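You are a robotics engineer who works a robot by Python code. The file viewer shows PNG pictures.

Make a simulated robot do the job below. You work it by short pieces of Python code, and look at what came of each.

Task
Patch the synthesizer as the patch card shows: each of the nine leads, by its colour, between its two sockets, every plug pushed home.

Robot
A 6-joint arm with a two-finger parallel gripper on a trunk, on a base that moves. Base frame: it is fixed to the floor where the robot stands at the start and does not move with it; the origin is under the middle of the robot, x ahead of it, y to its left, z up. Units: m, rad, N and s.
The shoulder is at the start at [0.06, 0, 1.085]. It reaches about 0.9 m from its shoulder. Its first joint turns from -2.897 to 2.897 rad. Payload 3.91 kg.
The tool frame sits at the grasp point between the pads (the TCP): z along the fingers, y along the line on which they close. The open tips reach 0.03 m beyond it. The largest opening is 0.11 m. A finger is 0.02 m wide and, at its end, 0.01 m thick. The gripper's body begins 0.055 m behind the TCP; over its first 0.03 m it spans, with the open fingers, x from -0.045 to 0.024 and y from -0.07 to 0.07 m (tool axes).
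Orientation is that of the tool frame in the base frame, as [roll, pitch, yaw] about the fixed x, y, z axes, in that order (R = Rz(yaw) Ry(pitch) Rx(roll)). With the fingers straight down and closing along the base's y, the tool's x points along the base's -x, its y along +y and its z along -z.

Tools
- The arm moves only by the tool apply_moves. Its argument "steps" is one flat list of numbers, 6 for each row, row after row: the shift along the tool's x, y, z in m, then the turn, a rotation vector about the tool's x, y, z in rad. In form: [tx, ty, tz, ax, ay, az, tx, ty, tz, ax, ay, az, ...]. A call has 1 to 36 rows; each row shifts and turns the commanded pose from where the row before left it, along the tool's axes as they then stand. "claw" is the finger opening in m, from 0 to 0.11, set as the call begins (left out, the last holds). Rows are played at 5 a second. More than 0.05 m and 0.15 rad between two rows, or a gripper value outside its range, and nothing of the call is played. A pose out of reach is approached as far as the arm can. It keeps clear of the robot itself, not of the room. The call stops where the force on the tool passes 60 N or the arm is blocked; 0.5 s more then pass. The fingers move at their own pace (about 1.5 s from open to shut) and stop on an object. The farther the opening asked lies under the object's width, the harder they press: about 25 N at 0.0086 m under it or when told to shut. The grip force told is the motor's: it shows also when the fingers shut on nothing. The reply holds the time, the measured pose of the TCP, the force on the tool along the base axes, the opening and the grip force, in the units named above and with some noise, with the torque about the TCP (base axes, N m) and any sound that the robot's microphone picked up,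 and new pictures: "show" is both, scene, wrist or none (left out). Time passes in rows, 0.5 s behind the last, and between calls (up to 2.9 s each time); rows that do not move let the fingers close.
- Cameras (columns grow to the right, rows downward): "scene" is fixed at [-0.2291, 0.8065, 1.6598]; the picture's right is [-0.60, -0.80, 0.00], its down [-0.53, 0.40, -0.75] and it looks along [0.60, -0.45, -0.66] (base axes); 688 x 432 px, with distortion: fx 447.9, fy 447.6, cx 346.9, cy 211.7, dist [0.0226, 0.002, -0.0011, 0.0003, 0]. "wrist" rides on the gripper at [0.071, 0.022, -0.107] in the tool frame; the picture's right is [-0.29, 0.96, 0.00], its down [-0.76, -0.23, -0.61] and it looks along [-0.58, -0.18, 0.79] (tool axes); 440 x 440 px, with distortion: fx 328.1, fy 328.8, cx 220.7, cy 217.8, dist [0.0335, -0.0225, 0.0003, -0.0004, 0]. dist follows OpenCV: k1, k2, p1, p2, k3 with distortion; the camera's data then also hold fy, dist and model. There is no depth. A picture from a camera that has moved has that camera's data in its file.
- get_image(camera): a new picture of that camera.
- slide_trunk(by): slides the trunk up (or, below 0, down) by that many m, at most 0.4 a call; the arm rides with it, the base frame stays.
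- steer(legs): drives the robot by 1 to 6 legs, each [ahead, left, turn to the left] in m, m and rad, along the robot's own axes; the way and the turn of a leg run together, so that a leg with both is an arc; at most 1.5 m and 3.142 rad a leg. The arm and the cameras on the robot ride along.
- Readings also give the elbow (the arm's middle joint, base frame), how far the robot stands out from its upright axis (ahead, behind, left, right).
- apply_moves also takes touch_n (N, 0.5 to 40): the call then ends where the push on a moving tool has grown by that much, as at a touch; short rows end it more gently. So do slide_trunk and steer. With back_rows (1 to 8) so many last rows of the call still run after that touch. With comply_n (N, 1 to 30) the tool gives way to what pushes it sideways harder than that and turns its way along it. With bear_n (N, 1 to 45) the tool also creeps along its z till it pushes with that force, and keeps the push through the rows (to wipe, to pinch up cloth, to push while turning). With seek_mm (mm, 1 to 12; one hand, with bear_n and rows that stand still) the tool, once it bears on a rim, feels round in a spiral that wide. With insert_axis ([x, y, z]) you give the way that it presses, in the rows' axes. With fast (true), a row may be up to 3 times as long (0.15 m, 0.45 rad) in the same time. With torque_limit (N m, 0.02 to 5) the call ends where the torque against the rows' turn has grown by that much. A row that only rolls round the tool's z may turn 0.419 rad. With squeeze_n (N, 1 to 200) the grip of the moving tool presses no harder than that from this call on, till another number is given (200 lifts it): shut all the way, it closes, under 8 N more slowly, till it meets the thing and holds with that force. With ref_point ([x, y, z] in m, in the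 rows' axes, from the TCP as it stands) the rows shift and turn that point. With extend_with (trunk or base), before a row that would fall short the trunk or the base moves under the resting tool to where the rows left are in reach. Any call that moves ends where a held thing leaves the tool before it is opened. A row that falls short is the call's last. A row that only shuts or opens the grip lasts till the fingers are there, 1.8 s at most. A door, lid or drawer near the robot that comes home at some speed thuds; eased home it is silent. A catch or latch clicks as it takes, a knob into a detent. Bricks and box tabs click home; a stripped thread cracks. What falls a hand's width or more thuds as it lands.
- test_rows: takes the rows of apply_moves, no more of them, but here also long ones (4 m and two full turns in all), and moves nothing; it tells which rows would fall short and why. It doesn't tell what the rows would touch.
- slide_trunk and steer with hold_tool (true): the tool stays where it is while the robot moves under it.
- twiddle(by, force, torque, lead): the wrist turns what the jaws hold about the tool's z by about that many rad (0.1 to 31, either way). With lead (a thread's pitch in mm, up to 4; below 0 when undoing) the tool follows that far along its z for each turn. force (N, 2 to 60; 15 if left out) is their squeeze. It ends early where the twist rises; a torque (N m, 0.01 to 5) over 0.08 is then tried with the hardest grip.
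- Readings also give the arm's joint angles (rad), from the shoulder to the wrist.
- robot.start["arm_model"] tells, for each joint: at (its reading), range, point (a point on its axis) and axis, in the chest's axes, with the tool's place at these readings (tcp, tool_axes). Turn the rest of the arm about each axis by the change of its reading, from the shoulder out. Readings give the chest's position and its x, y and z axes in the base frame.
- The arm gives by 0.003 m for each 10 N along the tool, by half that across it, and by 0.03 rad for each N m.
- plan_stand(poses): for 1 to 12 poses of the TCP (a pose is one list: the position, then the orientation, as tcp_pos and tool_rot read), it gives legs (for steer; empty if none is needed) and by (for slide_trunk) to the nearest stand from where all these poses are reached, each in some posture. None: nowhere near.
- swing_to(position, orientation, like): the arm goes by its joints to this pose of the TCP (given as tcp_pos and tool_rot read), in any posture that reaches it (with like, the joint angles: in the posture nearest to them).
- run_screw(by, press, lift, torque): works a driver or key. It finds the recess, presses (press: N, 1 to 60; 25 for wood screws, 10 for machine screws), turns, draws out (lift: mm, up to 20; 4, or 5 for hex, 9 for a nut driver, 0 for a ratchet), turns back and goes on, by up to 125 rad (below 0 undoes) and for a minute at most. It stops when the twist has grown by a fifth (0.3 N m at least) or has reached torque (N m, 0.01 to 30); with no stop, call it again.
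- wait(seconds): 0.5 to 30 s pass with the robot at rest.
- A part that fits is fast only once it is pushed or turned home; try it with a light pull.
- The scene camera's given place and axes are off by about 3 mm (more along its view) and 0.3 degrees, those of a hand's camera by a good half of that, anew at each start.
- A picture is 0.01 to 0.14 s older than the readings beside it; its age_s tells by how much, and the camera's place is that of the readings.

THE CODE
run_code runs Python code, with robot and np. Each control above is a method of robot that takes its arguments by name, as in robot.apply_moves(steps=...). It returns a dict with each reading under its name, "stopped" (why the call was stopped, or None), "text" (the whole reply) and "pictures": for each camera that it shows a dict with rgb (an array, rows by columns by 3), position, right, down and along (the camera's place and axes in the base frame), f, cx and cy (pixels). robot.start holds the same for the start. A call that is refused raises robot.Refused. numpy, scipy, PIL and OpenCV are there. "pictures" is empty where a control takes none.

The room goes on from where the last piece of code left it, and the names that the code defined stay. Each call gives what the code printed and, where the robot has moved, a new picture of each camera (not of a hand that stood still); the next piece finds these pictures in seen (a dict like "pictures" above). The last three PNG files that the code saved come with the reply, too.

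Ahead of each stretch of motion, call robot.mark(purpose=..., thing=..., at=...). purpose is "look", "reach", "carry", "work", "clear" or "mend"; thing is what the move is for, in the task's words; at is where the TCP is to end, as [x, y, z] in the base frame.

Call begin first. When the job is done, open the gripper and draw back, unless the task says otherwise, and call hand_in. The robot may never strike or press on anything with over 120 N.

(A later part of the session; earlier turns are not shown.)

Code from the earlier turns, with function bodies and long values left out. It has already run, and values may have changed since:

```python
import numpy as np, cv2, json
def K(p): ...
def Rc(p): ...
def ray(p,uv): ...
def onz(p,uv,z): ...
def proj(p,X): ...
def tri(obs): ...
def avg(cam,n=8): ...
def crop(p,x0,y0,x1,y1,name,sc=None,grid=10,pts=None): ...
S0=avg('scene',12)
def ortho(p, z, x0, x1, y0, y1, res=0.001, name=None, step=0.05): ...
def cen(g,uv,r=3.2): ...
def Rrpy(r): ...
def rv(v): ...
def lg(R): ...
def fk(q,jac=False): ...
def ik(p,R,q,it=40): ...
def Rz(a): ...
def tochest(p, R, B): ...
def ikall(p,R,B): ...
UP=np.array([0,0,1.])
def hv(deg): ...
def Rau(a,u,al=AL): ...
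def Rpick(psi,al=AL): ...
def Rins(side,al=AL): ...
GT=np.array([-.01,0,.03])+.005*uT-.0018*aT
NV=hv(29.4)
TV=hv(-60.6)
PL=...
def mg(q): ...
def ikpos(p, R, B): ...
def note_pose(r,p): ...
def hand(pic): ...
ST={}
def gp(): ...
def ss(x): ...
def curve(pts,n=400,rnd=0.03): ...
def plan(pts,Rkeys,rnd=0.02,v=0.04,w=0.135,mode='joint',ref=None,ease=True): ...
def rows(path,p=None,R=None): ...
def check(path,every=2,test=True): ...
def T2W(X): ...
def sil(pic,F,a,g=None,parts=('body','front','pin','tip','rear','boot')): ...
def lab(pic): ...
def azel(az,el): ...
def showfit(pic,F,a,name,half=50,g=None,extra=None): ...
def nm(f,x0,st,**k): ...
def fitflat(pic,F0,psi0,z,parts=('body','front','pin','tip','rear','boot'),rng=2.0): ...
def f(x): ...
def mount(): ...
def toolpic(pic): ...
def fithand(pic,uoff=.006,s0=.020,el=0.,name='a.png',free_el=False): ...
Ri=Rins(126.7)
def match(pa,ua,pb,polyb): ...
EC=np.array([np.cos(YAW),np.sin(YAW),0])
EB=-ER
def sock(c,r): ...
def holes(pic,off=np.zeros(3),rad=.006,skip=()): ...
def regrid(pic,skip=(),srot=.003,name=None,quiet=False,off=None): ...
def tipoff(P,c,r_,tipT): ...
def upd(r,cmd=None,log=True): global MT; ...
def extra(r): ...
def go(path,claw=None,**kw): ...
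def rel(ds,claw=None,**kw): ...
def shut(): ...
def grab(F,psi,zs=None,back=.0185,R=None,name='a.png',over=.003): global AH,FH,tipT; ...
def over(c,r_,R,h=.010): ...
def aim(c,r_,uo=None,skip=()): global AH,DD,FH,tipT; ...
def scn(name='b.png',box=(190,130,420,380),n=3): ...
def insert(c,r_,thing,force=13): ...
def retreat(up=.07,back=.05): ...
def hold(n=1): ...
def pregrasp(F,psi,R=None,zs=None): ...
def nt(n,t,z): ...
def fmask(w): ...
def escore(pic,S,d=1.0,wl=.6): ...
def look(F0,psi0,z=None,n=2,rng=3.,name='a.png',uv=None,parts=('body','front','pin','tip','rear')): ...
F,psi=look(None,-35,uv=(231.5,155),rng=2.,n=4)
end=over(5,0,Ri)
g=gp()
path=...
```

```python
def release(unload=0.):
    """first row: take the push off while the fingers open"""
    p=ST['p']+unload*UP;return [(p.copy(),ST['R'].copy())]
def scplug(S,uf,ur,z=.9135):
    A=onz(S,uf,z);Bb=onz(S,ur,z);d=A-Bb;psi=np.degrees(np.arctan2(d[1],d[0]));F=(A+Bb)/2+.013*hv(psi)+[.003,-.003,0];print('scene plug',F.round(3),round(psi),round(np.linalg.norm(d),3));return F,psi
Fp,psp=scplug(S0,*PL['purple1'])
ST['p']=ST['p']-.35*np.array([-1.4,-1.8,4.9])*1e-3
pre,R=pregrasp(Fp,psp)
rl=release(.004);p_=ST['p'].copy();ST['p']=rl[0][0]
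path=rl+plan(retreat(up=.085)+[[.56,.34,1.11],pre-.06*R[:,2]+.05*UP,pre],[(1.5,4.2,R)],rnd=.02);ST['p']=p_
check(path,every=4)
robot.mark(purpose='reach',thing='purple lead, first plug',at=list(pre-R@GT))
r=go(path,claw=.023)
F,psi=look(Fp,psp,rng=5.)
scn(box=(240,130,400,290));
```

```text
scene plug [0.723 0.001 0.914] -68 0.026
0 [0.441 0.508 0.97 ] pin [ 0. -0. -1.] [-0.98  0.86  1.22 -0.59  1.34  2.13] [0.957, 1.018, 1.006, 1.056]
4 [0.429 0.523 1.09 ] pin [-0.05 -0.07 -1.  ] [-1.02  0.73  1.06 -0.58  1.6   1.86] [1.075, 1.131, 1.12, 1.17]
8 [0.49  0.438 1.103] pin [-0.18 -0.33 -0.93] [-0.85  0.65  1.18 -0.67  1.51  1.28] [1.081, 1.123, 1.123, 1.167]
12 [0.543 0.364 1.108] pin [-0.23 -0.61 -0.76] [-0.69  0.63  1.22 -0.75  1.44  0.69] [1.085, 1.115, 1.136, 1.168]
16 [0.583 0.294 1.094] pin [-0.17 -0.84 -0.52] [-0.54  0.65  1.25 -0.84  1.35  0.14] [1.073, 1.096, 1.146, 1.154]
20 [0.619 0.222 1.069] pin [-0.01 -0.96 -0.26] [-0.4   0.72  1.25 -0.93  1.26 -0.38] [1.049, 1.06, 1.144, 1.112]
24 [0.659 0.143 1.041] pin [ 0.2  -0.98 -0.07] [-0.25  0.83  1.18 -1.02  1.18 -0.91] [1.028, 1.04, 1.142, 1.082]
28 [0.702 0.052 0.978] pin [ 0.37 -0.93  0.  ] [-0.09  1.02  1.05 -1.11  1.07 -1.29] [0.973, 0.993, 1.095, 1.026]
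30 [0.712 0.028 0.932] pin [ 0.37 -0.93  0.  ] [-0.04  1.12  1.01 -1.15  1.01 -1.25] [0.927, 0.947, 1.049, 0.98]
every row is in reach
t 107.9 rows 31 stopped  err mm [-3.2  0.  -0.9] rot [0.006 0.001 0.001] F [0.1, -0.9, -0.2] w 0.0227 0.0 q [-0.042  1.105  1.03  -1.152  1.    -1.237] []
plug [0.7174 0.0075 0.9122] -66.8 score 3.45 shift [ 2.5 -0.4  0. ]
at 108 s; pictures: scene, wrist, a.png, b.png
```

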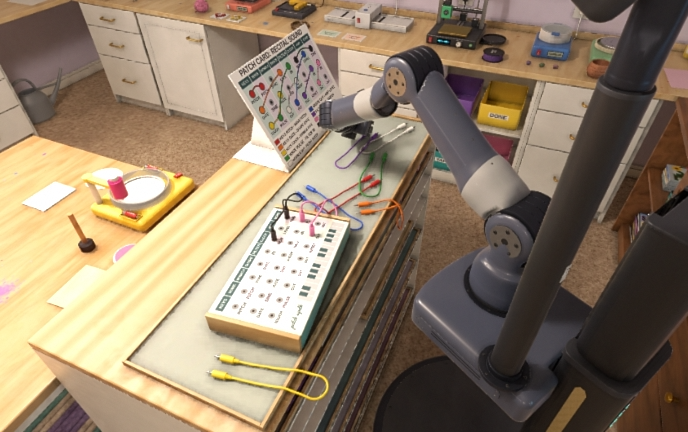

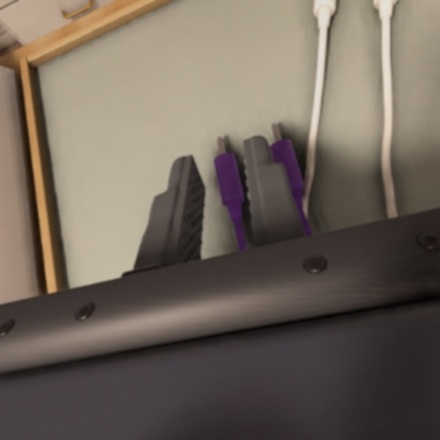

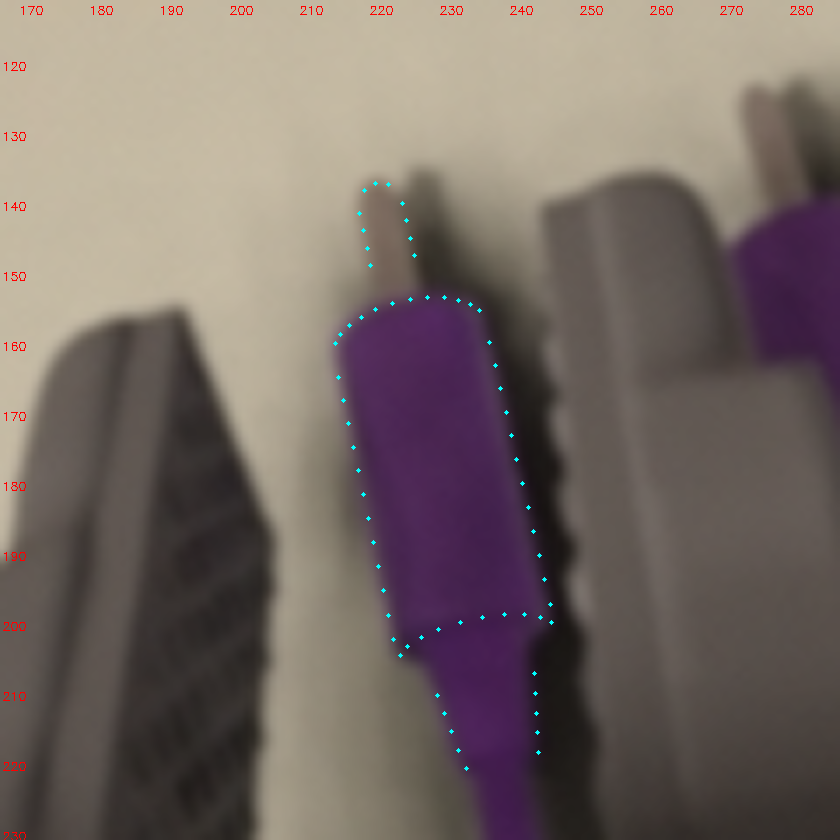

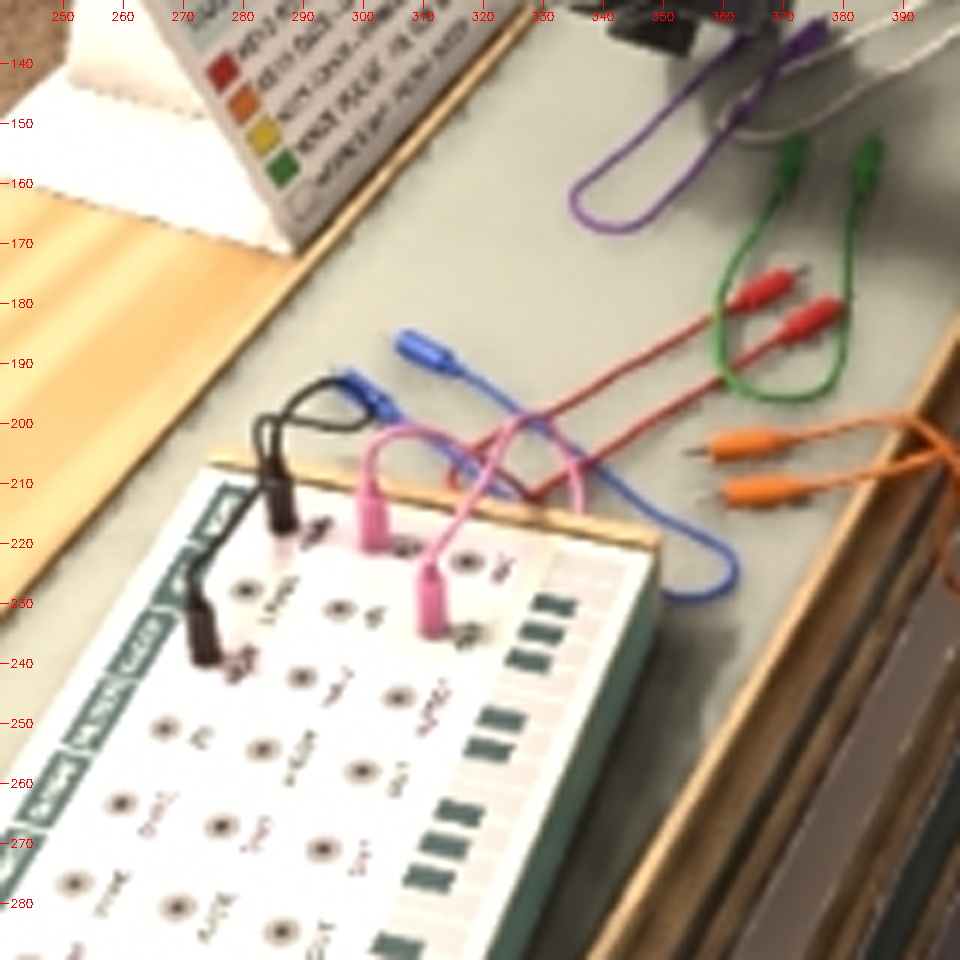

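```python
grab(F,psi,name='c.png')
end=over(6,1,Ri);g=gp();print('sock n,t',sock(6,1)@NV,sock(6,1)@TV)
path=plan([g+.04*UP,nt(.665,.22,1.02),nt(.69,.05,1.09),nt(.66,-.10,1.085),end+.065*UP,end],[(.6,4.3,Ri)],rnd=.02,v=.035)
check(path,every=4)
```

```text
t 110.3 rows 10 stopped stopped in row 9: the force on the tool changed by as much a err mm [0.5 0.4 4.4] rot [ 0.003  0.003 -0.003] F [-0.8, 0.9, -0.3] w 0.0227 0.1 q [-0.035  1.136  1.026 -1.18   0.969 -1.22 ] []
grip z 0.9124
t 111.0 rows 1 stopped  err mm [-0.9  0.2  0.9] rot [ 0.002  0.003 -0.002] F [-0.4, -0.3, 0.8] w 0.0102 25.3 q [-0.035  1.136  1.028 -1.18   0.969 -1.22 ] []
in hand: s,y,yaw [17.14  1.06  0.29] score 3.76 tip px [216.6 125.3]
sock n,t 0.5998488408830939 -0.18157025088076958
0 [0.712 0.026 0.93 ] pin [ 0.39 -0.92 -0.  ] [-0.04  1.11  1.03 -1.17  0.98 -1.25] [0.925, 0.945, 1.047, 0.978]
4 [0.697 0.093 0.994] pin [ 0.18 -0.98 -0.08] [-0.14  0.95  1.11 -1.06  1.06 -0.85] [0.981, 0.991, 1.092, 1.033]
8 [0.678 0.159 1.03 ] pin [-0.04 -0.96 -0.28] [-0.25  0.85  1.15 -0.98  1.13 -0.37] [1.01, 1.021, 1.101, 1.073]
12 [0.654 0.221 1.057] pin [-0.19 -0.82 -0.54] [-0.36  0.78  1.16 -0.89  1.2   0.14] [1.036, 1.06, 1.105, 1.119]
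16 [0.63  0.282 1.083] pin [-0.23 -0.58 -0.78] [-0.47  0.73  1.14 -0.79  1.29  0.64] [1.06, 1.089, 1.106, 1.14]
20 [0.584 0.344 1.088] pin [-0.16 -0.29 -0.94] [-0.59  0.69  1.17 -0.71  1.34  1.2 ] [1.067, 1.11, 1.107, 1.153]
24 [0.514 0.415 1.082] pin [-0.02 -0.03 -1.  ] [-0.76  0.65  1.21 -0.63  1.4   1.78] [1.067, 1.127, 1.115, 1.165]
28 [0.432 0.453 1.007] pin [ 0. -0. -1.] [-0.93  0.69  1.41 -0.61  1.3   2.1 ] [0.994, 1.056, 1.044, 1.094]
29 [0.432 0.453 0.995] pin [ 0. -0. -1.] [-0.93  0.71  1.42 -0.61  1.28  2.12] [0.982, 1.044, 1.031, 1.082]
every row is in reach
at 111 s; pictures: scene, wrist, c.png
```

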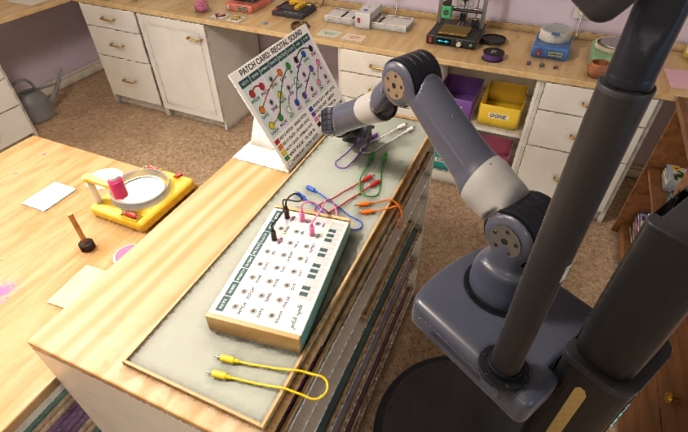

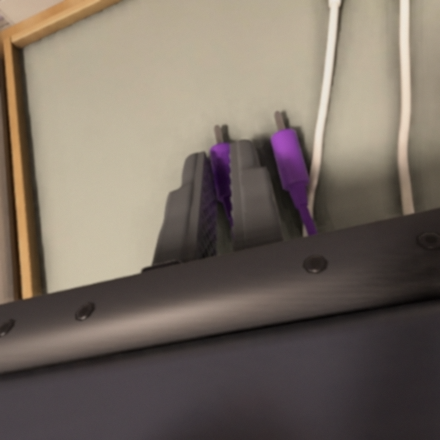

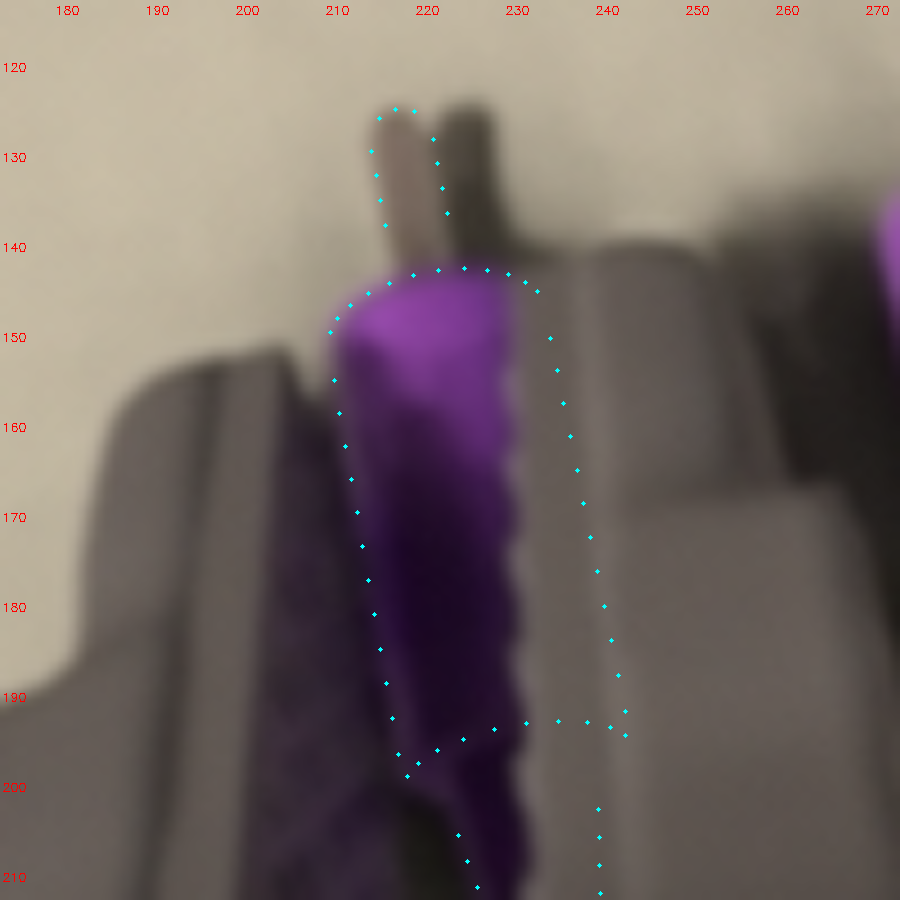

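```python
path=plan([g+.06*UP,nt(.655,.25,1.07),nt(.68,.05,1.10),nt(.655,-.10,1.08),end+.06*UP,end],[(.6,4.3,Ri)],rnd=.02,v=.035)
robot.mark(purpose='carry',thing='purple lead, first plug',at=list(end-Ri@GT))
r=go(path)
aim(6,1);scn(box=(240,130,400,290));
```

```text
t 118.2 rows 31 stopped  err mm [ 0.4 -0.1  2. ] rot [0.    0.001 0.004] F [0.6, 0.3, 0.4] w 0.0102 24.8 q [-0.93   0.7    1.414 -0.613  1.279  2.112] []
grid {(5, 1): 0.17, (5, 2): 0.09, (6, 1): 0.26, (7, 2): 0.07} shift mm [1.38 0.03 0.38] rot [-0.0001 -0.0009  0.0001]
in hand: s,y,yaw [17.26  1.26 -0.41] score 3.54 tip px [216.2 125.2]
tip - socket (right,front,up) mm [ 1.   -1.34 12.61] axis [0.001 0.007]
at 121 s; pictures: scene, wrist, a.png, b.png
```

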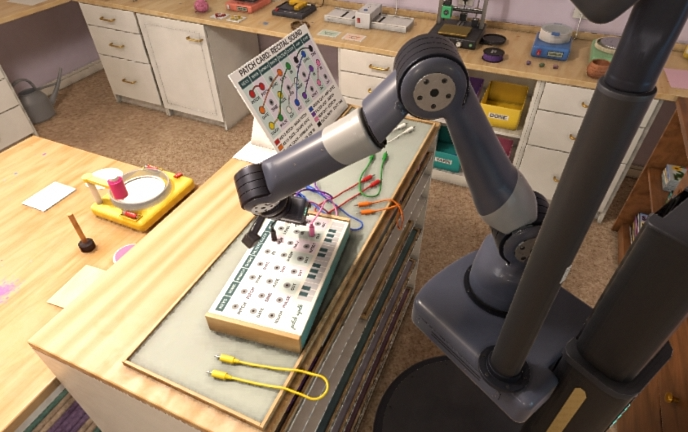

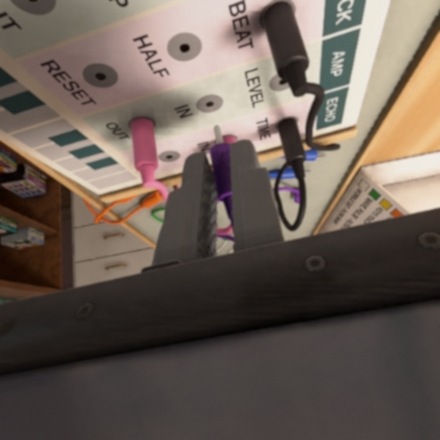

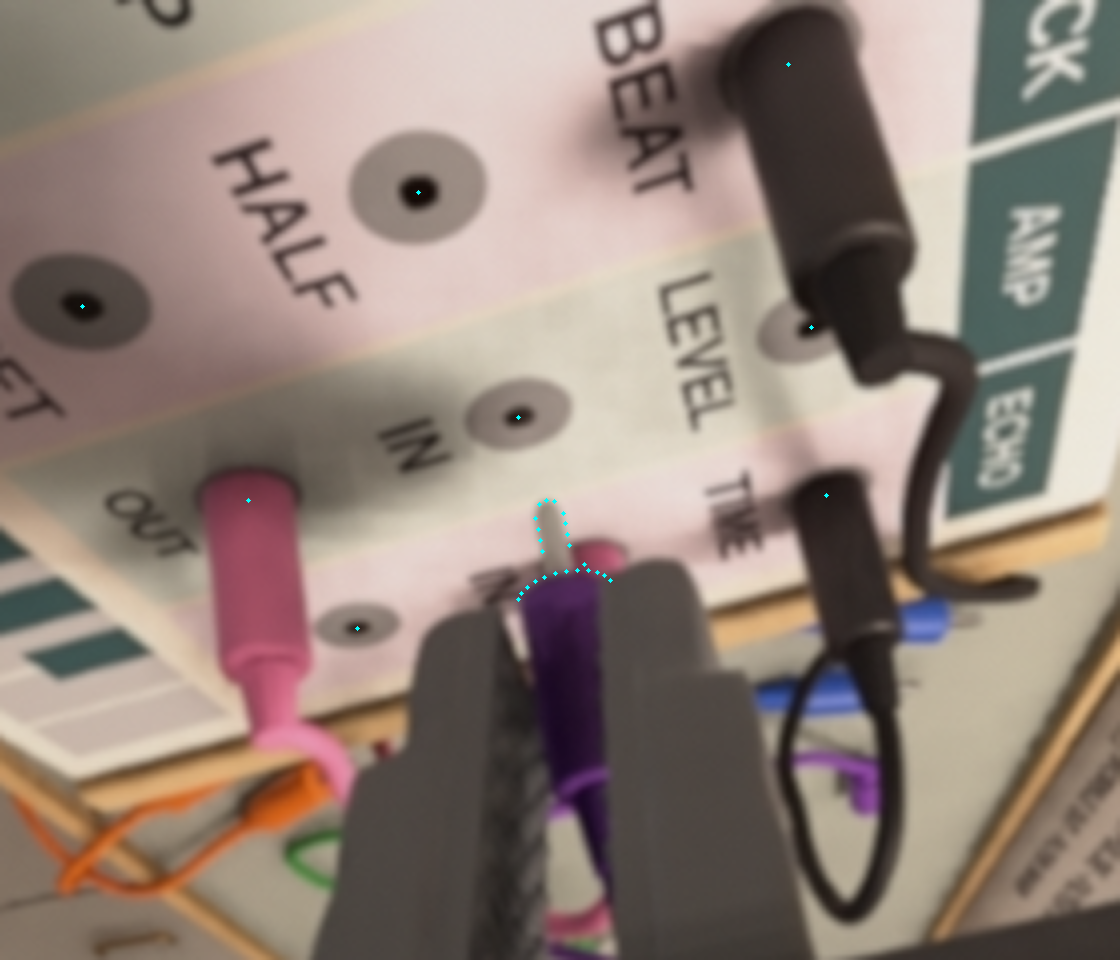

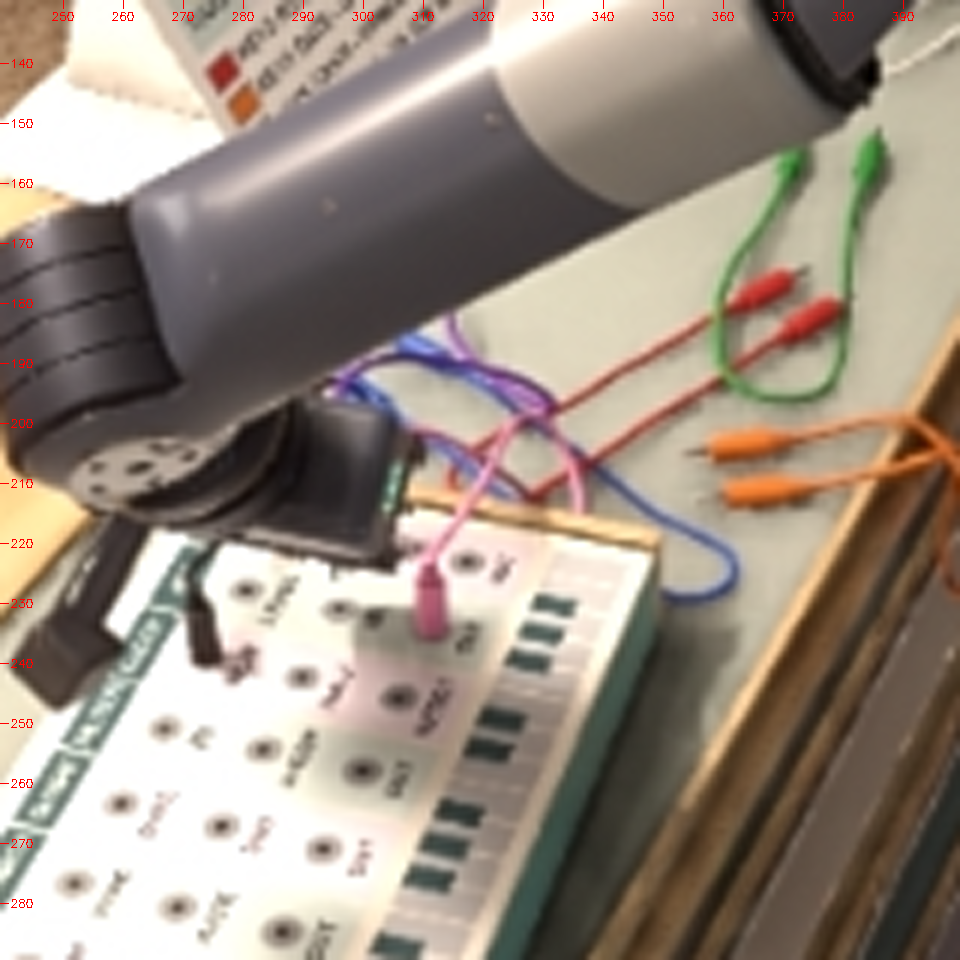

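```python
Wpre=ST['W']
r=insert(6,1,'purple plug into AMP IN')
crop(Wpre,265,170,325,220,'b.png',sc=16,grid=5)
```

```text
t 124.6 rows 16 stopped stopped in row 15: the force on the tool changed by as much  err mm [0.2 0.5 7.6] rot [ 0.001 -0.01   0.008] F [2.4, 1.6, 2.4] w 0.0102 24.8 q [-0.937  0.738  1.447 -0.635  1.22   2.166] ['heard: snap']
grid {(4, 1): 0.06, (4, 2): 0.11, (5, 1): 0.12, (5, 2): 0.11} shift mm [ 0.94  0.13 -0.51] rot [-0.0011 -0.0012 -0.0003]
tip - socket (right,front,up) mm [ -0.16  -0.1  -14.07] axis [ 0.006 -0.001]
SNAP (6, 1)
at 125 s; pictures: scene, wrist, a.png, b.png
```

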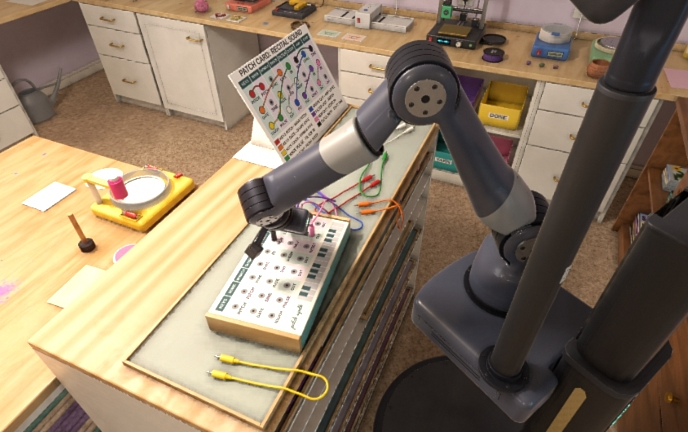

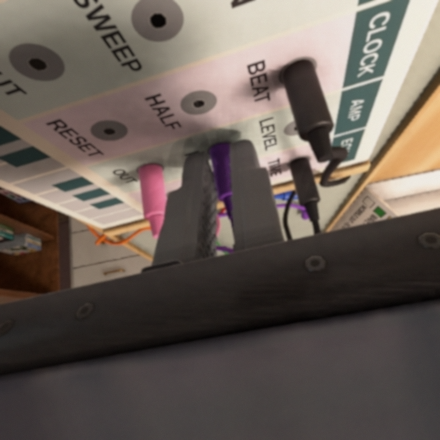

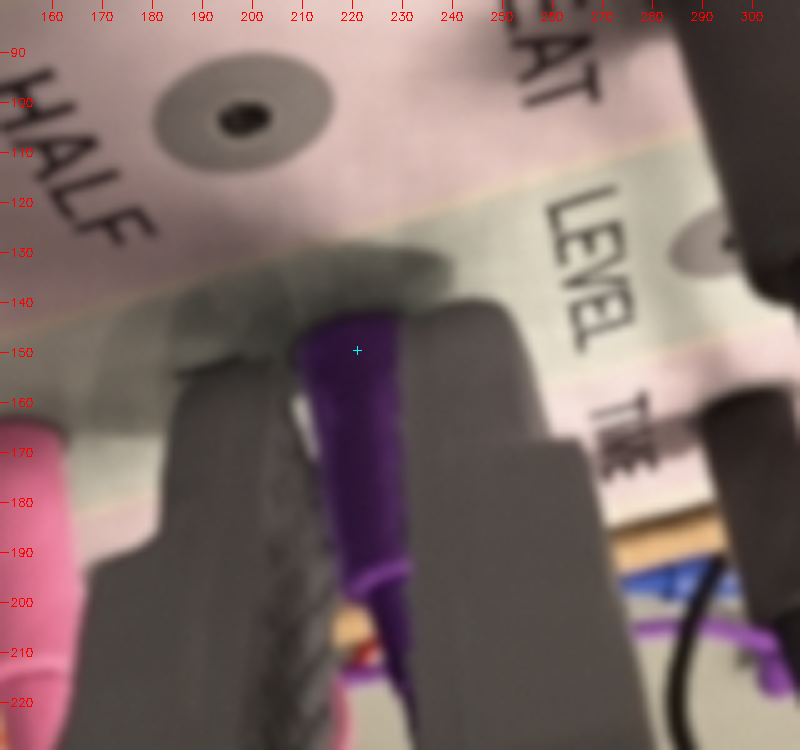

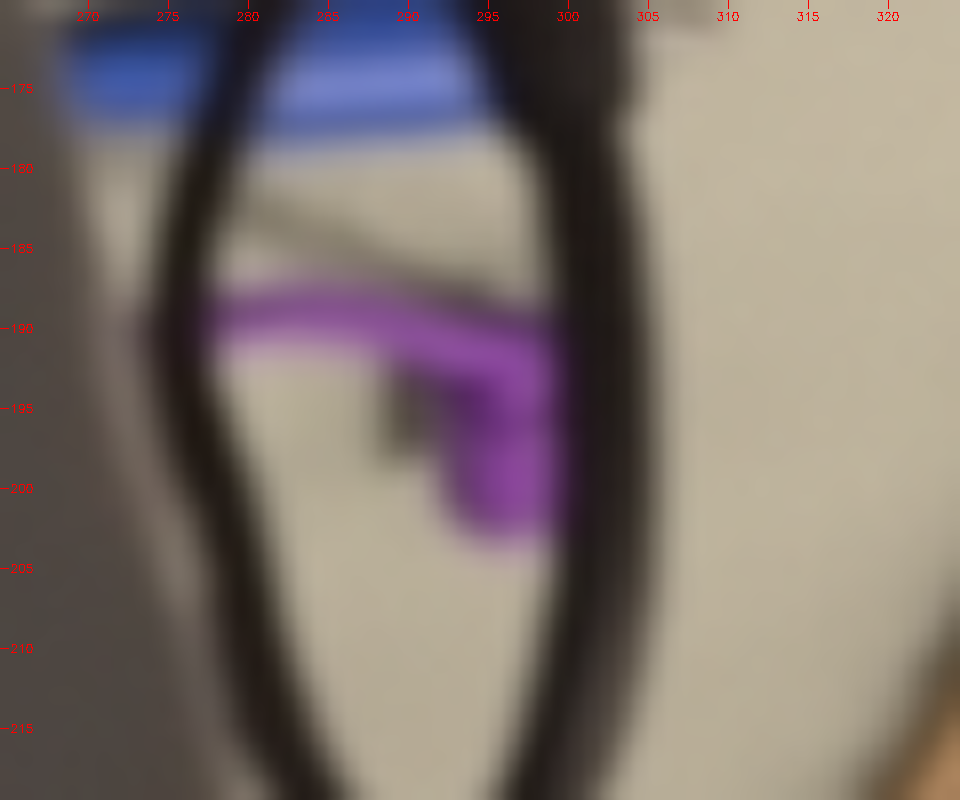

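```python
X=[onz(Wpre,u,.9125) for u in[(297,192.3),(296.5,195.3),(296.2,199.3)]];print(np.round(X,3))
d=X[2]-X[0];psp=np.degrees(np.arctan2(d[1],d[0]));print(psp,np.linalg.norm(d))
Fp=X[0]+.036*hv(psp);print(Fp,Fp@NV,Fp@TV)
pre,R=pregrasp(Fp,psp);pre=pre+.012*UP
def leave(pts,Rkeys,up=.085,unload=0.,**k):
    rl=release(unload);p_=ST['p'].copy();ST['p']=rl[0][0]
    path=rl+plan(retreat(up=up)+pts,Rkeys,**dict(dict(rnd=.02),**k));ST['p']=p_;return path
path=leave([[.54,.37,1.10],pre+.08*UP,pre],[(1.5,4.1,R)])
check(path,every=4)
```

```text
[[0.633 0.266 0.912]
 [0.639 0.257 0.912]
 [0.648 0.244 0.912]]
-56.69882199593225 0.026533499202463773
[0.65287897 0.23615598 0.9125    ] 0.6847270306766136 0.11475838983528791
0 [0.431 0.453 0.971] pin [ 0.  0. -1.] [-0.94  0.74  1.43 -0.62  1.23  2.16] [0.958, 1.02, 1.008, 1.058]
4 [0.417 0.473 1.082] pin [-0.06 -0.08 -1.  ] [-0.99  0.61  1.29 -0.59  1.5   1.87] [1.066, 1.122, 1.111, 1.161]
8 [0.458 0.439 1.098] pin [-0.18 -0.36 -0.91] [-0.9   0.59  1.3  -0.67  1.49  1.28] [1.076, 1.117, 1.118, 1.162]
12 [0.501 0.403 1.099] pin [-0.18 -0.65 -0.73] [-0.8   0.6   1.3  -0.75  1.44  0.7 ] [1.076, 1.106, 1.13, 1.159]
16 [0.54  0.369 1.096] pin [-0.07 -0.87 -0.49] [-0.72  0.63  1.29 -0.83  1.4   0.14] [1.075, 1.096, 1.151, 1.155]
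20 [0.572 0.333 1.075] pin [ 0.14 -0.96 -0.24] [-0.63  0.68  1.29 -0.91  1.33 -0.38] [1.056, 1.067, 1.154, 1.118]
24 [0.609 0.292 1.046] pin [ 0.39 -0.92 -0.06] [-0.54  0.77  1.27 -1.    1.26 -0.89] [1.035, 1.048, 1.151, 1.088]
28 [0.637 0.26  0.958] pin [ 0.55 -0.84  0.  ] [-0.47  0.95  1.25 -1.11  1.14 -1.07] [0.953, 0.973, 1.075, 1.006]
29 [0.637 0.26  0.944] pin [ 0.55 -0.84  0.  ] [-0.47  0.98  1.25 -1.12  1.13 -1.05] [0.939, 0.959, 1.061, 0.992]
every row is in reach
at 125 s; pictures: scene, wrist
```

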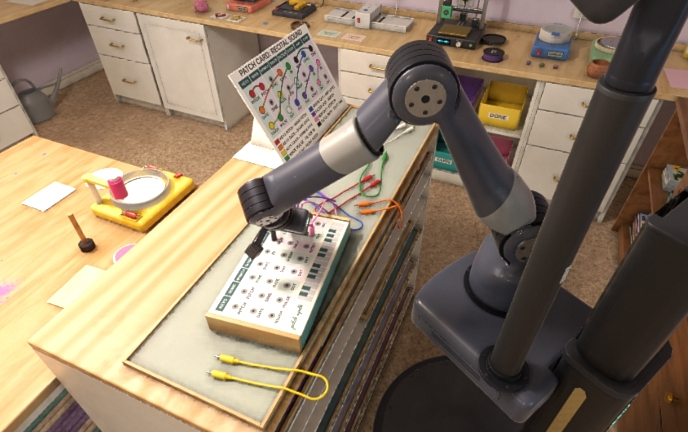

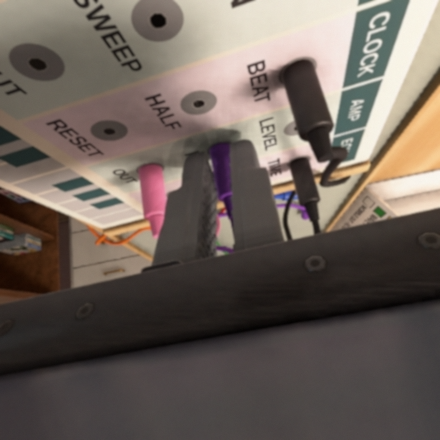

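```python
Fp=X[0]+.031*hv(psp);pre,R=pregrasp(Fp,psp);pre=pre+.01*UP
path=leave([[.54,.37,1.10],pre+.08*UP,pre],[(1.5,4.1,R)])
robot.mark(purpose='reach',thing='purple lead, second plug',at=list(pre-R@GT))
r=go(path,claw=.022)
F,psi=look(Fp,psp,rng=6.)
scn(box=(240,130,400,290));
```

```text
t 131.9 rows 30 stopped  err mm [ 0.8 -2.6 -0.5] rot [-0.004 -0.003 -0.002] F [-0.3, 0.4, -0.3] w 0.0227 0.0 q [-0.473  0.981  1.258 -1.124  1.133 -1.033] []
plug [0.6545 0.2437 0.9122] -55.5 score 4.16 shift [-0.3  1.3  0. ]
at 132 s; pictures: scene, wrist, a.png, b.png
```

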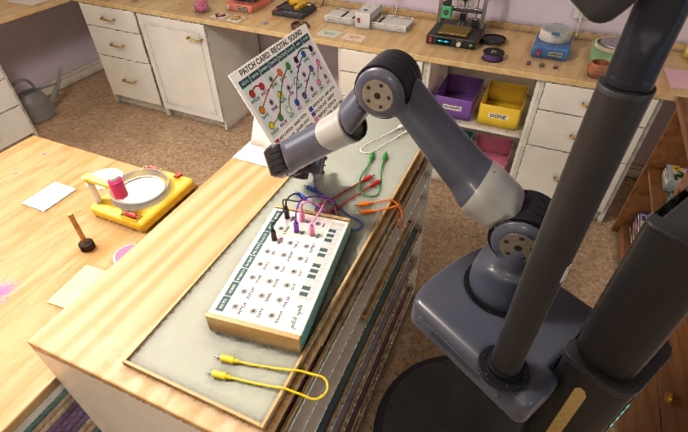

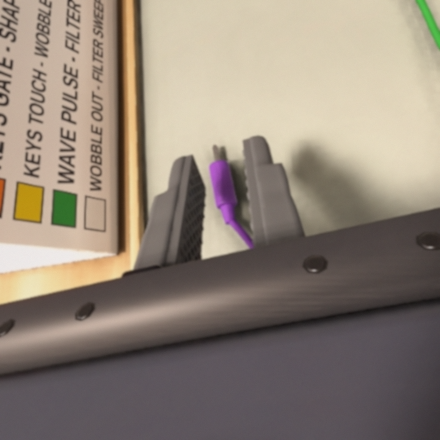

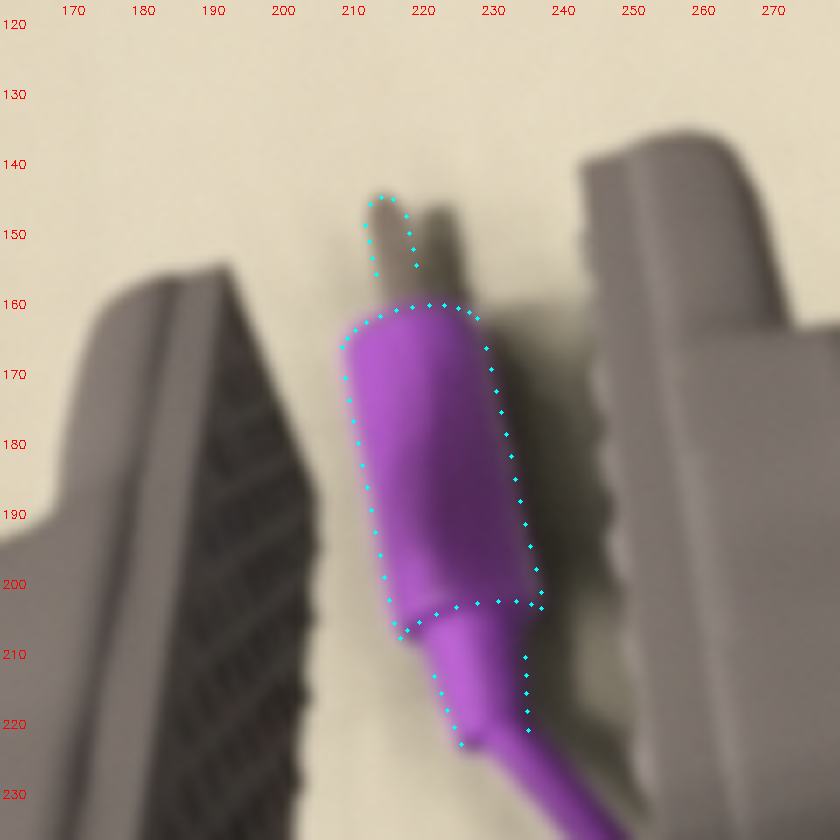

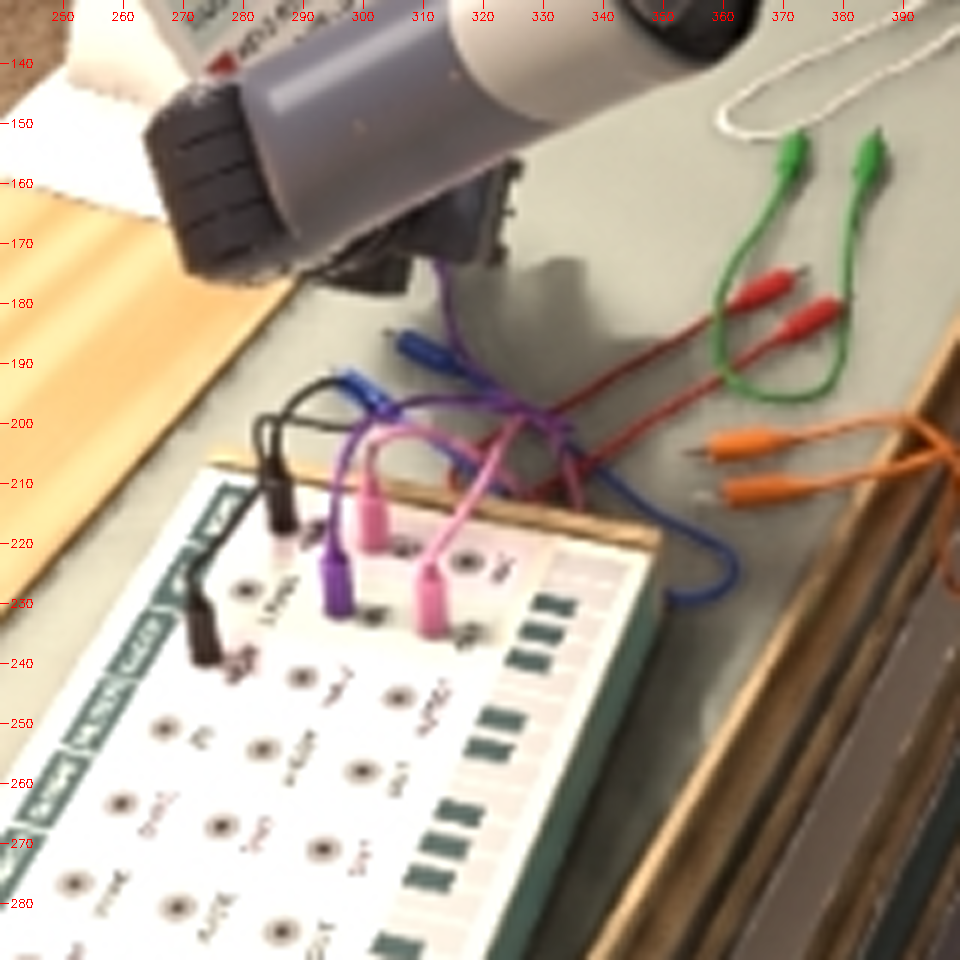

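```python
grab(F,psi,name='c.png')
end=over(4,2,Ri);g=gp()
path=plan([g+.08*UP,sock(9.5,2.5)+.125*UP,sock(6.5,4.8)+.11*UP,sock(3.8,4.2)+.07*UP,end+.02*UP,end],[(.7,3.9,Ri)],rnd=.02)
check(path,every=4)
```

```text
t 134.8 rows 12 stopped stopped in row 12: the force on the tool changed by as much  err mm [ 0.5 -0.9  5.2] rot [-0.005 -0.    -0.006] F [-0.1, 0.5, 0.2] w 0.0227 0.0 q [-0.463  1.045  1.239 -1.157  1.098 -1.002] []
grip z 0.9132
t 135.3 rows 1 stopped  err mm [-0.2 -0.8  0.5] rot [ 0.001 -0.005 -0.003] F [-0.9, -0.1, 0.8] w 0.0109 24.6 q [-0.461  1.044  1.243 -1.157  1.091 -0.997] []
in hand: s,y,yaw [17.99  1.12 -0.15] score 4.07 tip px [216.  123.8]
0 [0.644 0.259 0.932] pin [ 0.56 -0.83  0.  ] [-0.46  1.01  1.24 -1.14  1.1  -1.04] [0.927, 0.947, 1.049, 0.98]
4 [0.599 0.273 1.014] pin [ 0.39 -0.92 -0.07] [-0.51  0.76  1.39 -1.05  1.15 -0.76] [1.002, 1.014, 1.117, 1.056]
8 [0.537 0.291 1.044] pin [ 0.16 -0.95 -0.26] [-0.6   0.59  1.55 -0.96  1.18 -0.24] [1.025, 1.037, 1.122, 1.089]
12 [0.482 0.308 1.069] pin [-0.05 -0.86 -0.51] [-0.69  0.45  1.65 -0.87  1.23  0.26] [1.048, 1.072, 1.124, 1.131]
16 [0.424 0.324 1.073] pin [-0.17 -0.65 -0.75] [-0.8   0.35  1.75 -0.78  1.27  0.83] [1.05, 1.081, 1.105, 1.135]
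20 [0.36  0.343 1.066] pin [-0.18 -0.36 -0.91] [-0.95  0.29  1.83 -0.68  1.31  1.43] [1.044, 1.085, 1.088, 1.131]
24 [0.311 0.393 1.045] pin [-0.07 -0.1  -0.99] [-1.11  0.36  1.78 -0.57  1.35  2.06] [1.029, 1.084, 1.074, 1.124]
28 [0.35  0.487 1.008] pin [ 0. -0. -1.] [-1.12  0.66  1.46 -0.55  1.37  2.25] [0.995, 1.056, 1.044, 1.094]
29 [0.356 0.491 0.996] pin [ 0. -0. -1.] [-1.11  0.69  1.44 -0.55  1.35  2.26] [0.983, 1.044, 1.032, 1.083]
every row is in reach
at 135 s; pictures: scene, wrist, c.png
```

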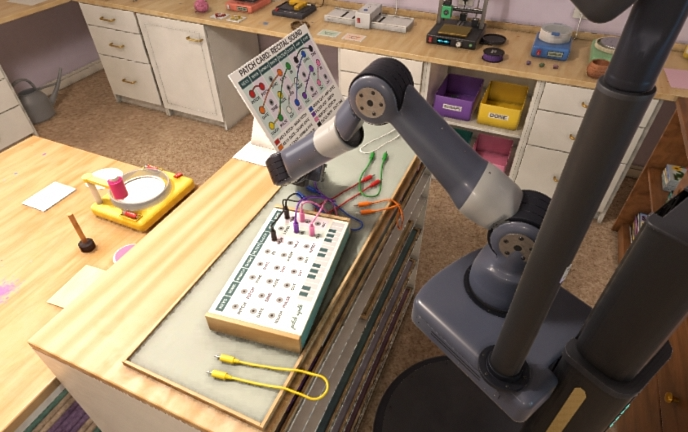

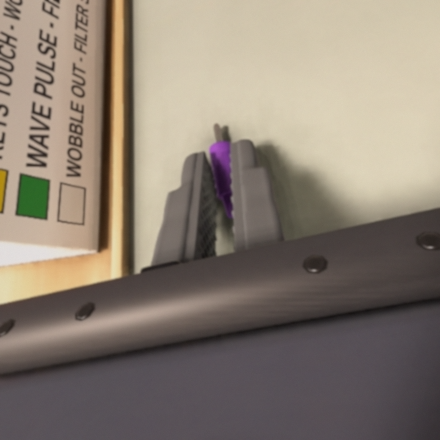

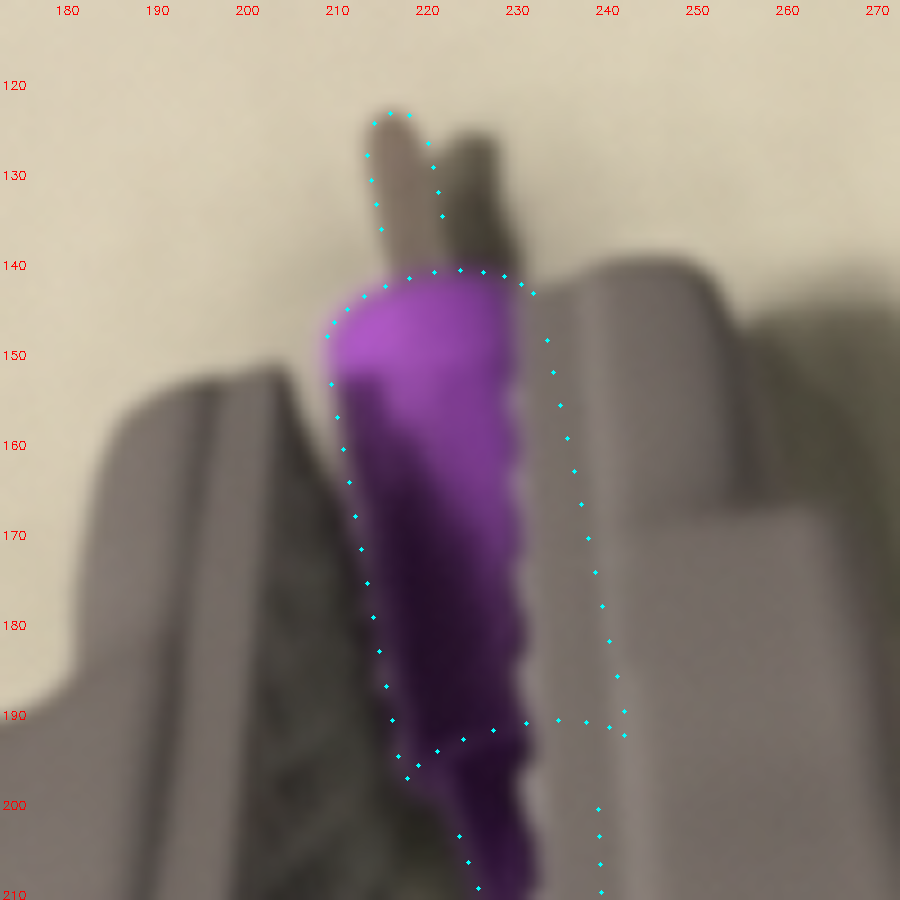

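```python
robot.mark(purpose='carry',thing='purple lead, second plug',at=list(end-Ri@GT))
r=go(path)
aim(4,2);scn(box=(220,150,400,330));
```

```text
t 141.7 rows 30 stopped  err mm [-2.3  1.1  1.3] rot [ 0.002  0.001 -0.001] F [0.5, 0.1, -1.0] w 0.0109 24.8 q [-1.112  0.684  1.443 -0.548  1.354  2.257] []
grid {(3, 1): 0.08, (3, 2): 0.09, (4, 0): 0.12, (4, 1): 0.04, (4, 2): 0.12, (5, 1): 0.08} shift mm [ 0.45  0.7  -0.76] rot [-0.0013 -0.0007 -0.001 ]
in hand: s,y,yaw [17.3   1.33 -1.13] score 3.9 tip px [215.6 125.1]
tip - socket (right,front,up) mm [-2.32  0.87 11.77] axis [-0.001  0.019]
at 142 s; pictures: scene, wrist, a.png, b.png
```

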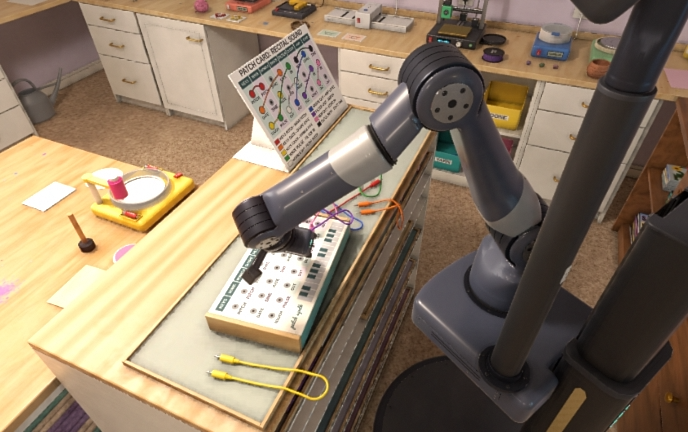

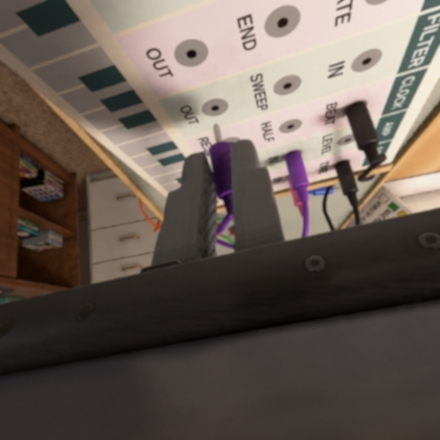

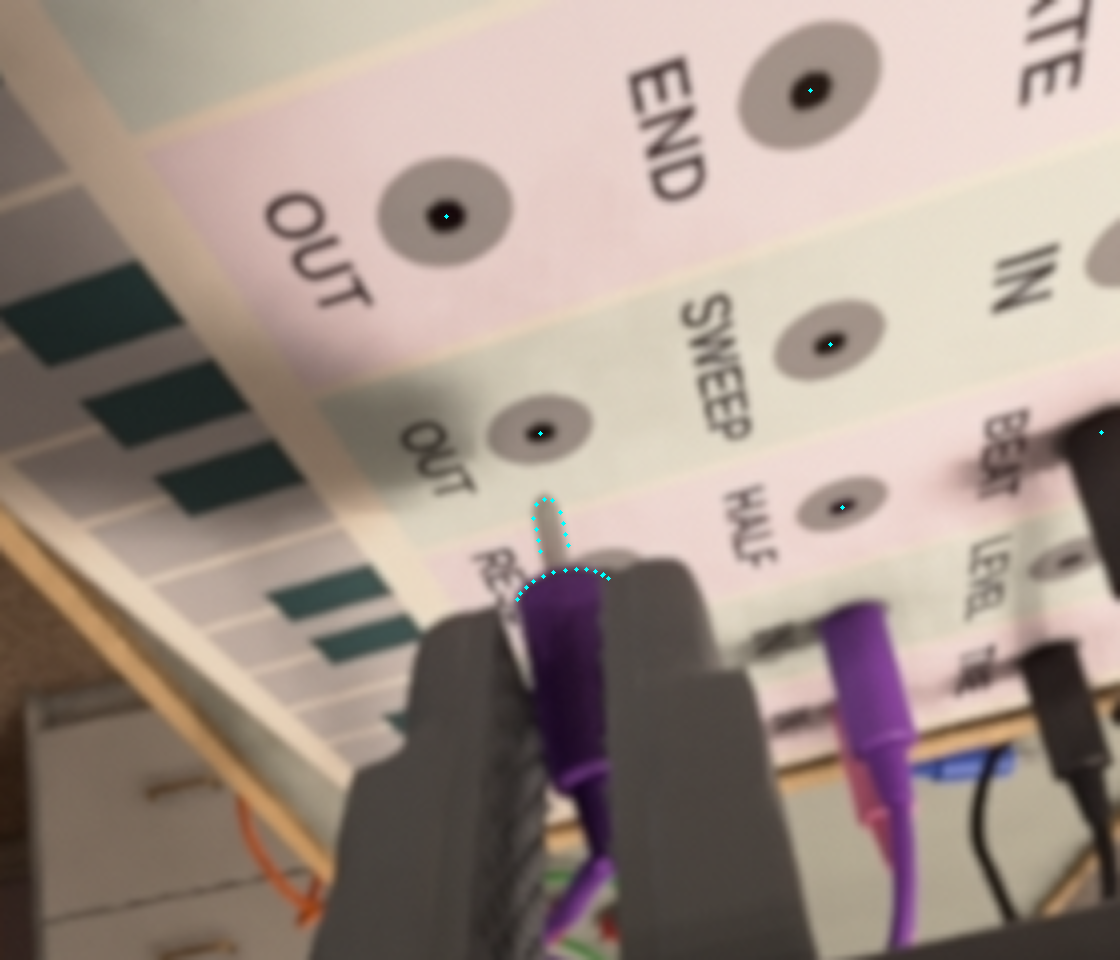

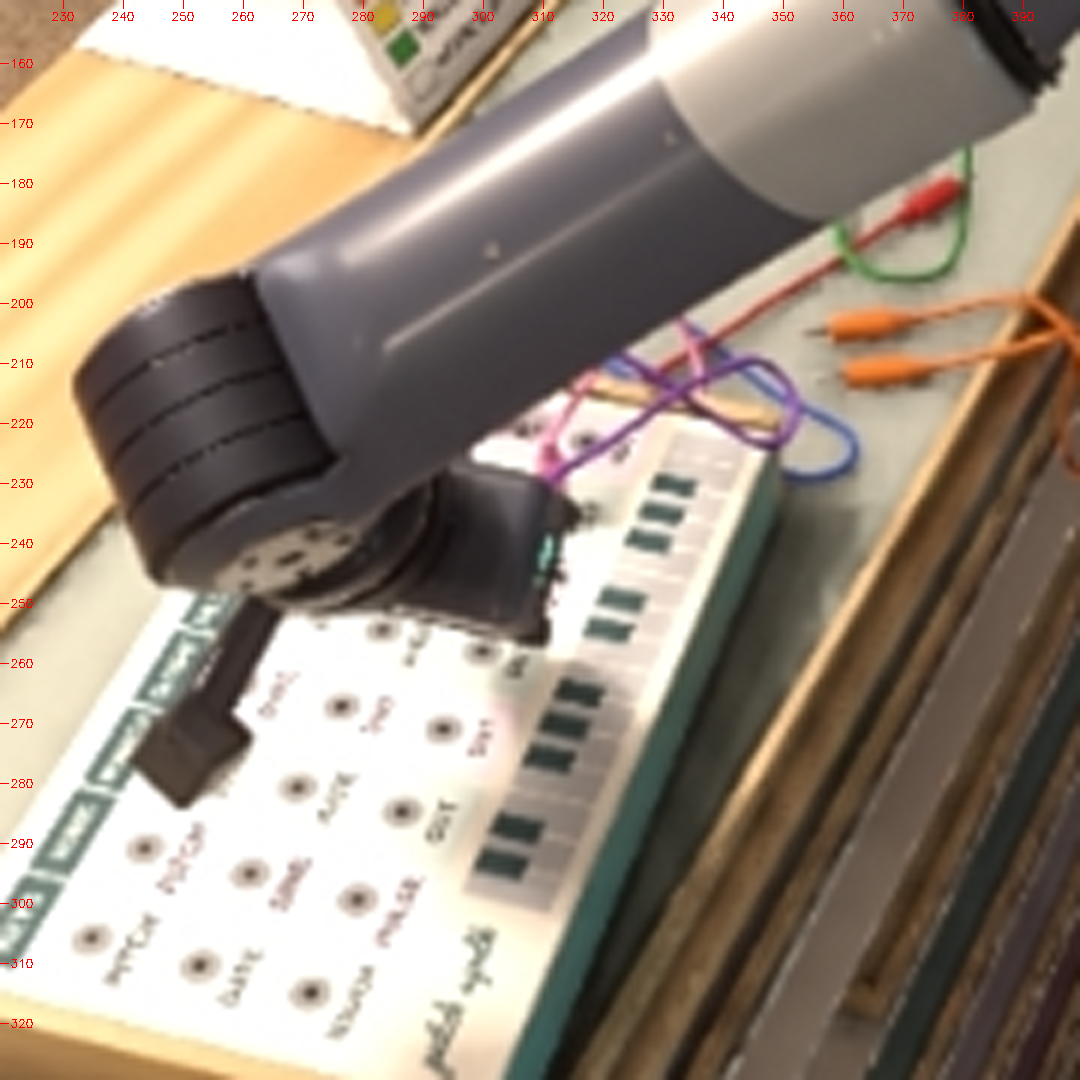

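```python
r=insert(4,2,'purple plug into FILTER OUT')
for k,Fq,ps in(('blue1',np.array([.599,.318,.912]),11),('blue2',np.array([.589,.351,.912]),8)):
    for dp in(-8,-4,0,4):
        R=Rpick(ps+dp);G=Fq-.0185*hv(ps);print(k,ps+dp,ikpos(G-R@GT,R,ST['B']).round(2))
```

```text
t 144.0 rows 16 stopped stopped in row 8: the force on the tool changed by as much a err mm [-1.2  0.9 19.8] rot [-0.003  0.002 -0.003] F [-0.4, 0.8, 0.4] w 0.0109 25.4 q [-1.108  0.705  1.452 -0.555  1.332  2.269] []
grid {(3, 1): 0.08, (3, 2): 0.1, (4, 0): 0.06, (4, 1): 0.1, (5, 1): 0.14} shift mm [-0.01  0.1  -1.21] rot [-0.0014 -0.0015 -0.0003]
tip - socket (right,front,up) mm [ 0.32  0.64 -0.51] axis [0.003 0.023]
blue1 3 [-0.37  0.78  1.89 -2.62  0.53 -0.28]
blue1 7 [-0.33  0.78  1.9  -2.79  0.51 -0.19]
blue1 11 [-0.3   0.78  1.91 -2.97  0.51 -0.09]
blue1 15 [-0.26  0.78  1.91  3.14  0.5   0.  ]
blue2 0 [-0.49  0.79  1.86 -2.34  0.56 -0.42]
blue2 4 [-0.46  0.79  1.88 -2.5   0.54 -0.34]
blue2 8 [-0.42  0.78  1.89 -2.67  0.52 -0.25]
blue2 12 [-0.39  0.78  1.9  -2.84  0.51 -0.16]
at 144 s; pictures: scene, wrist, a.png
```

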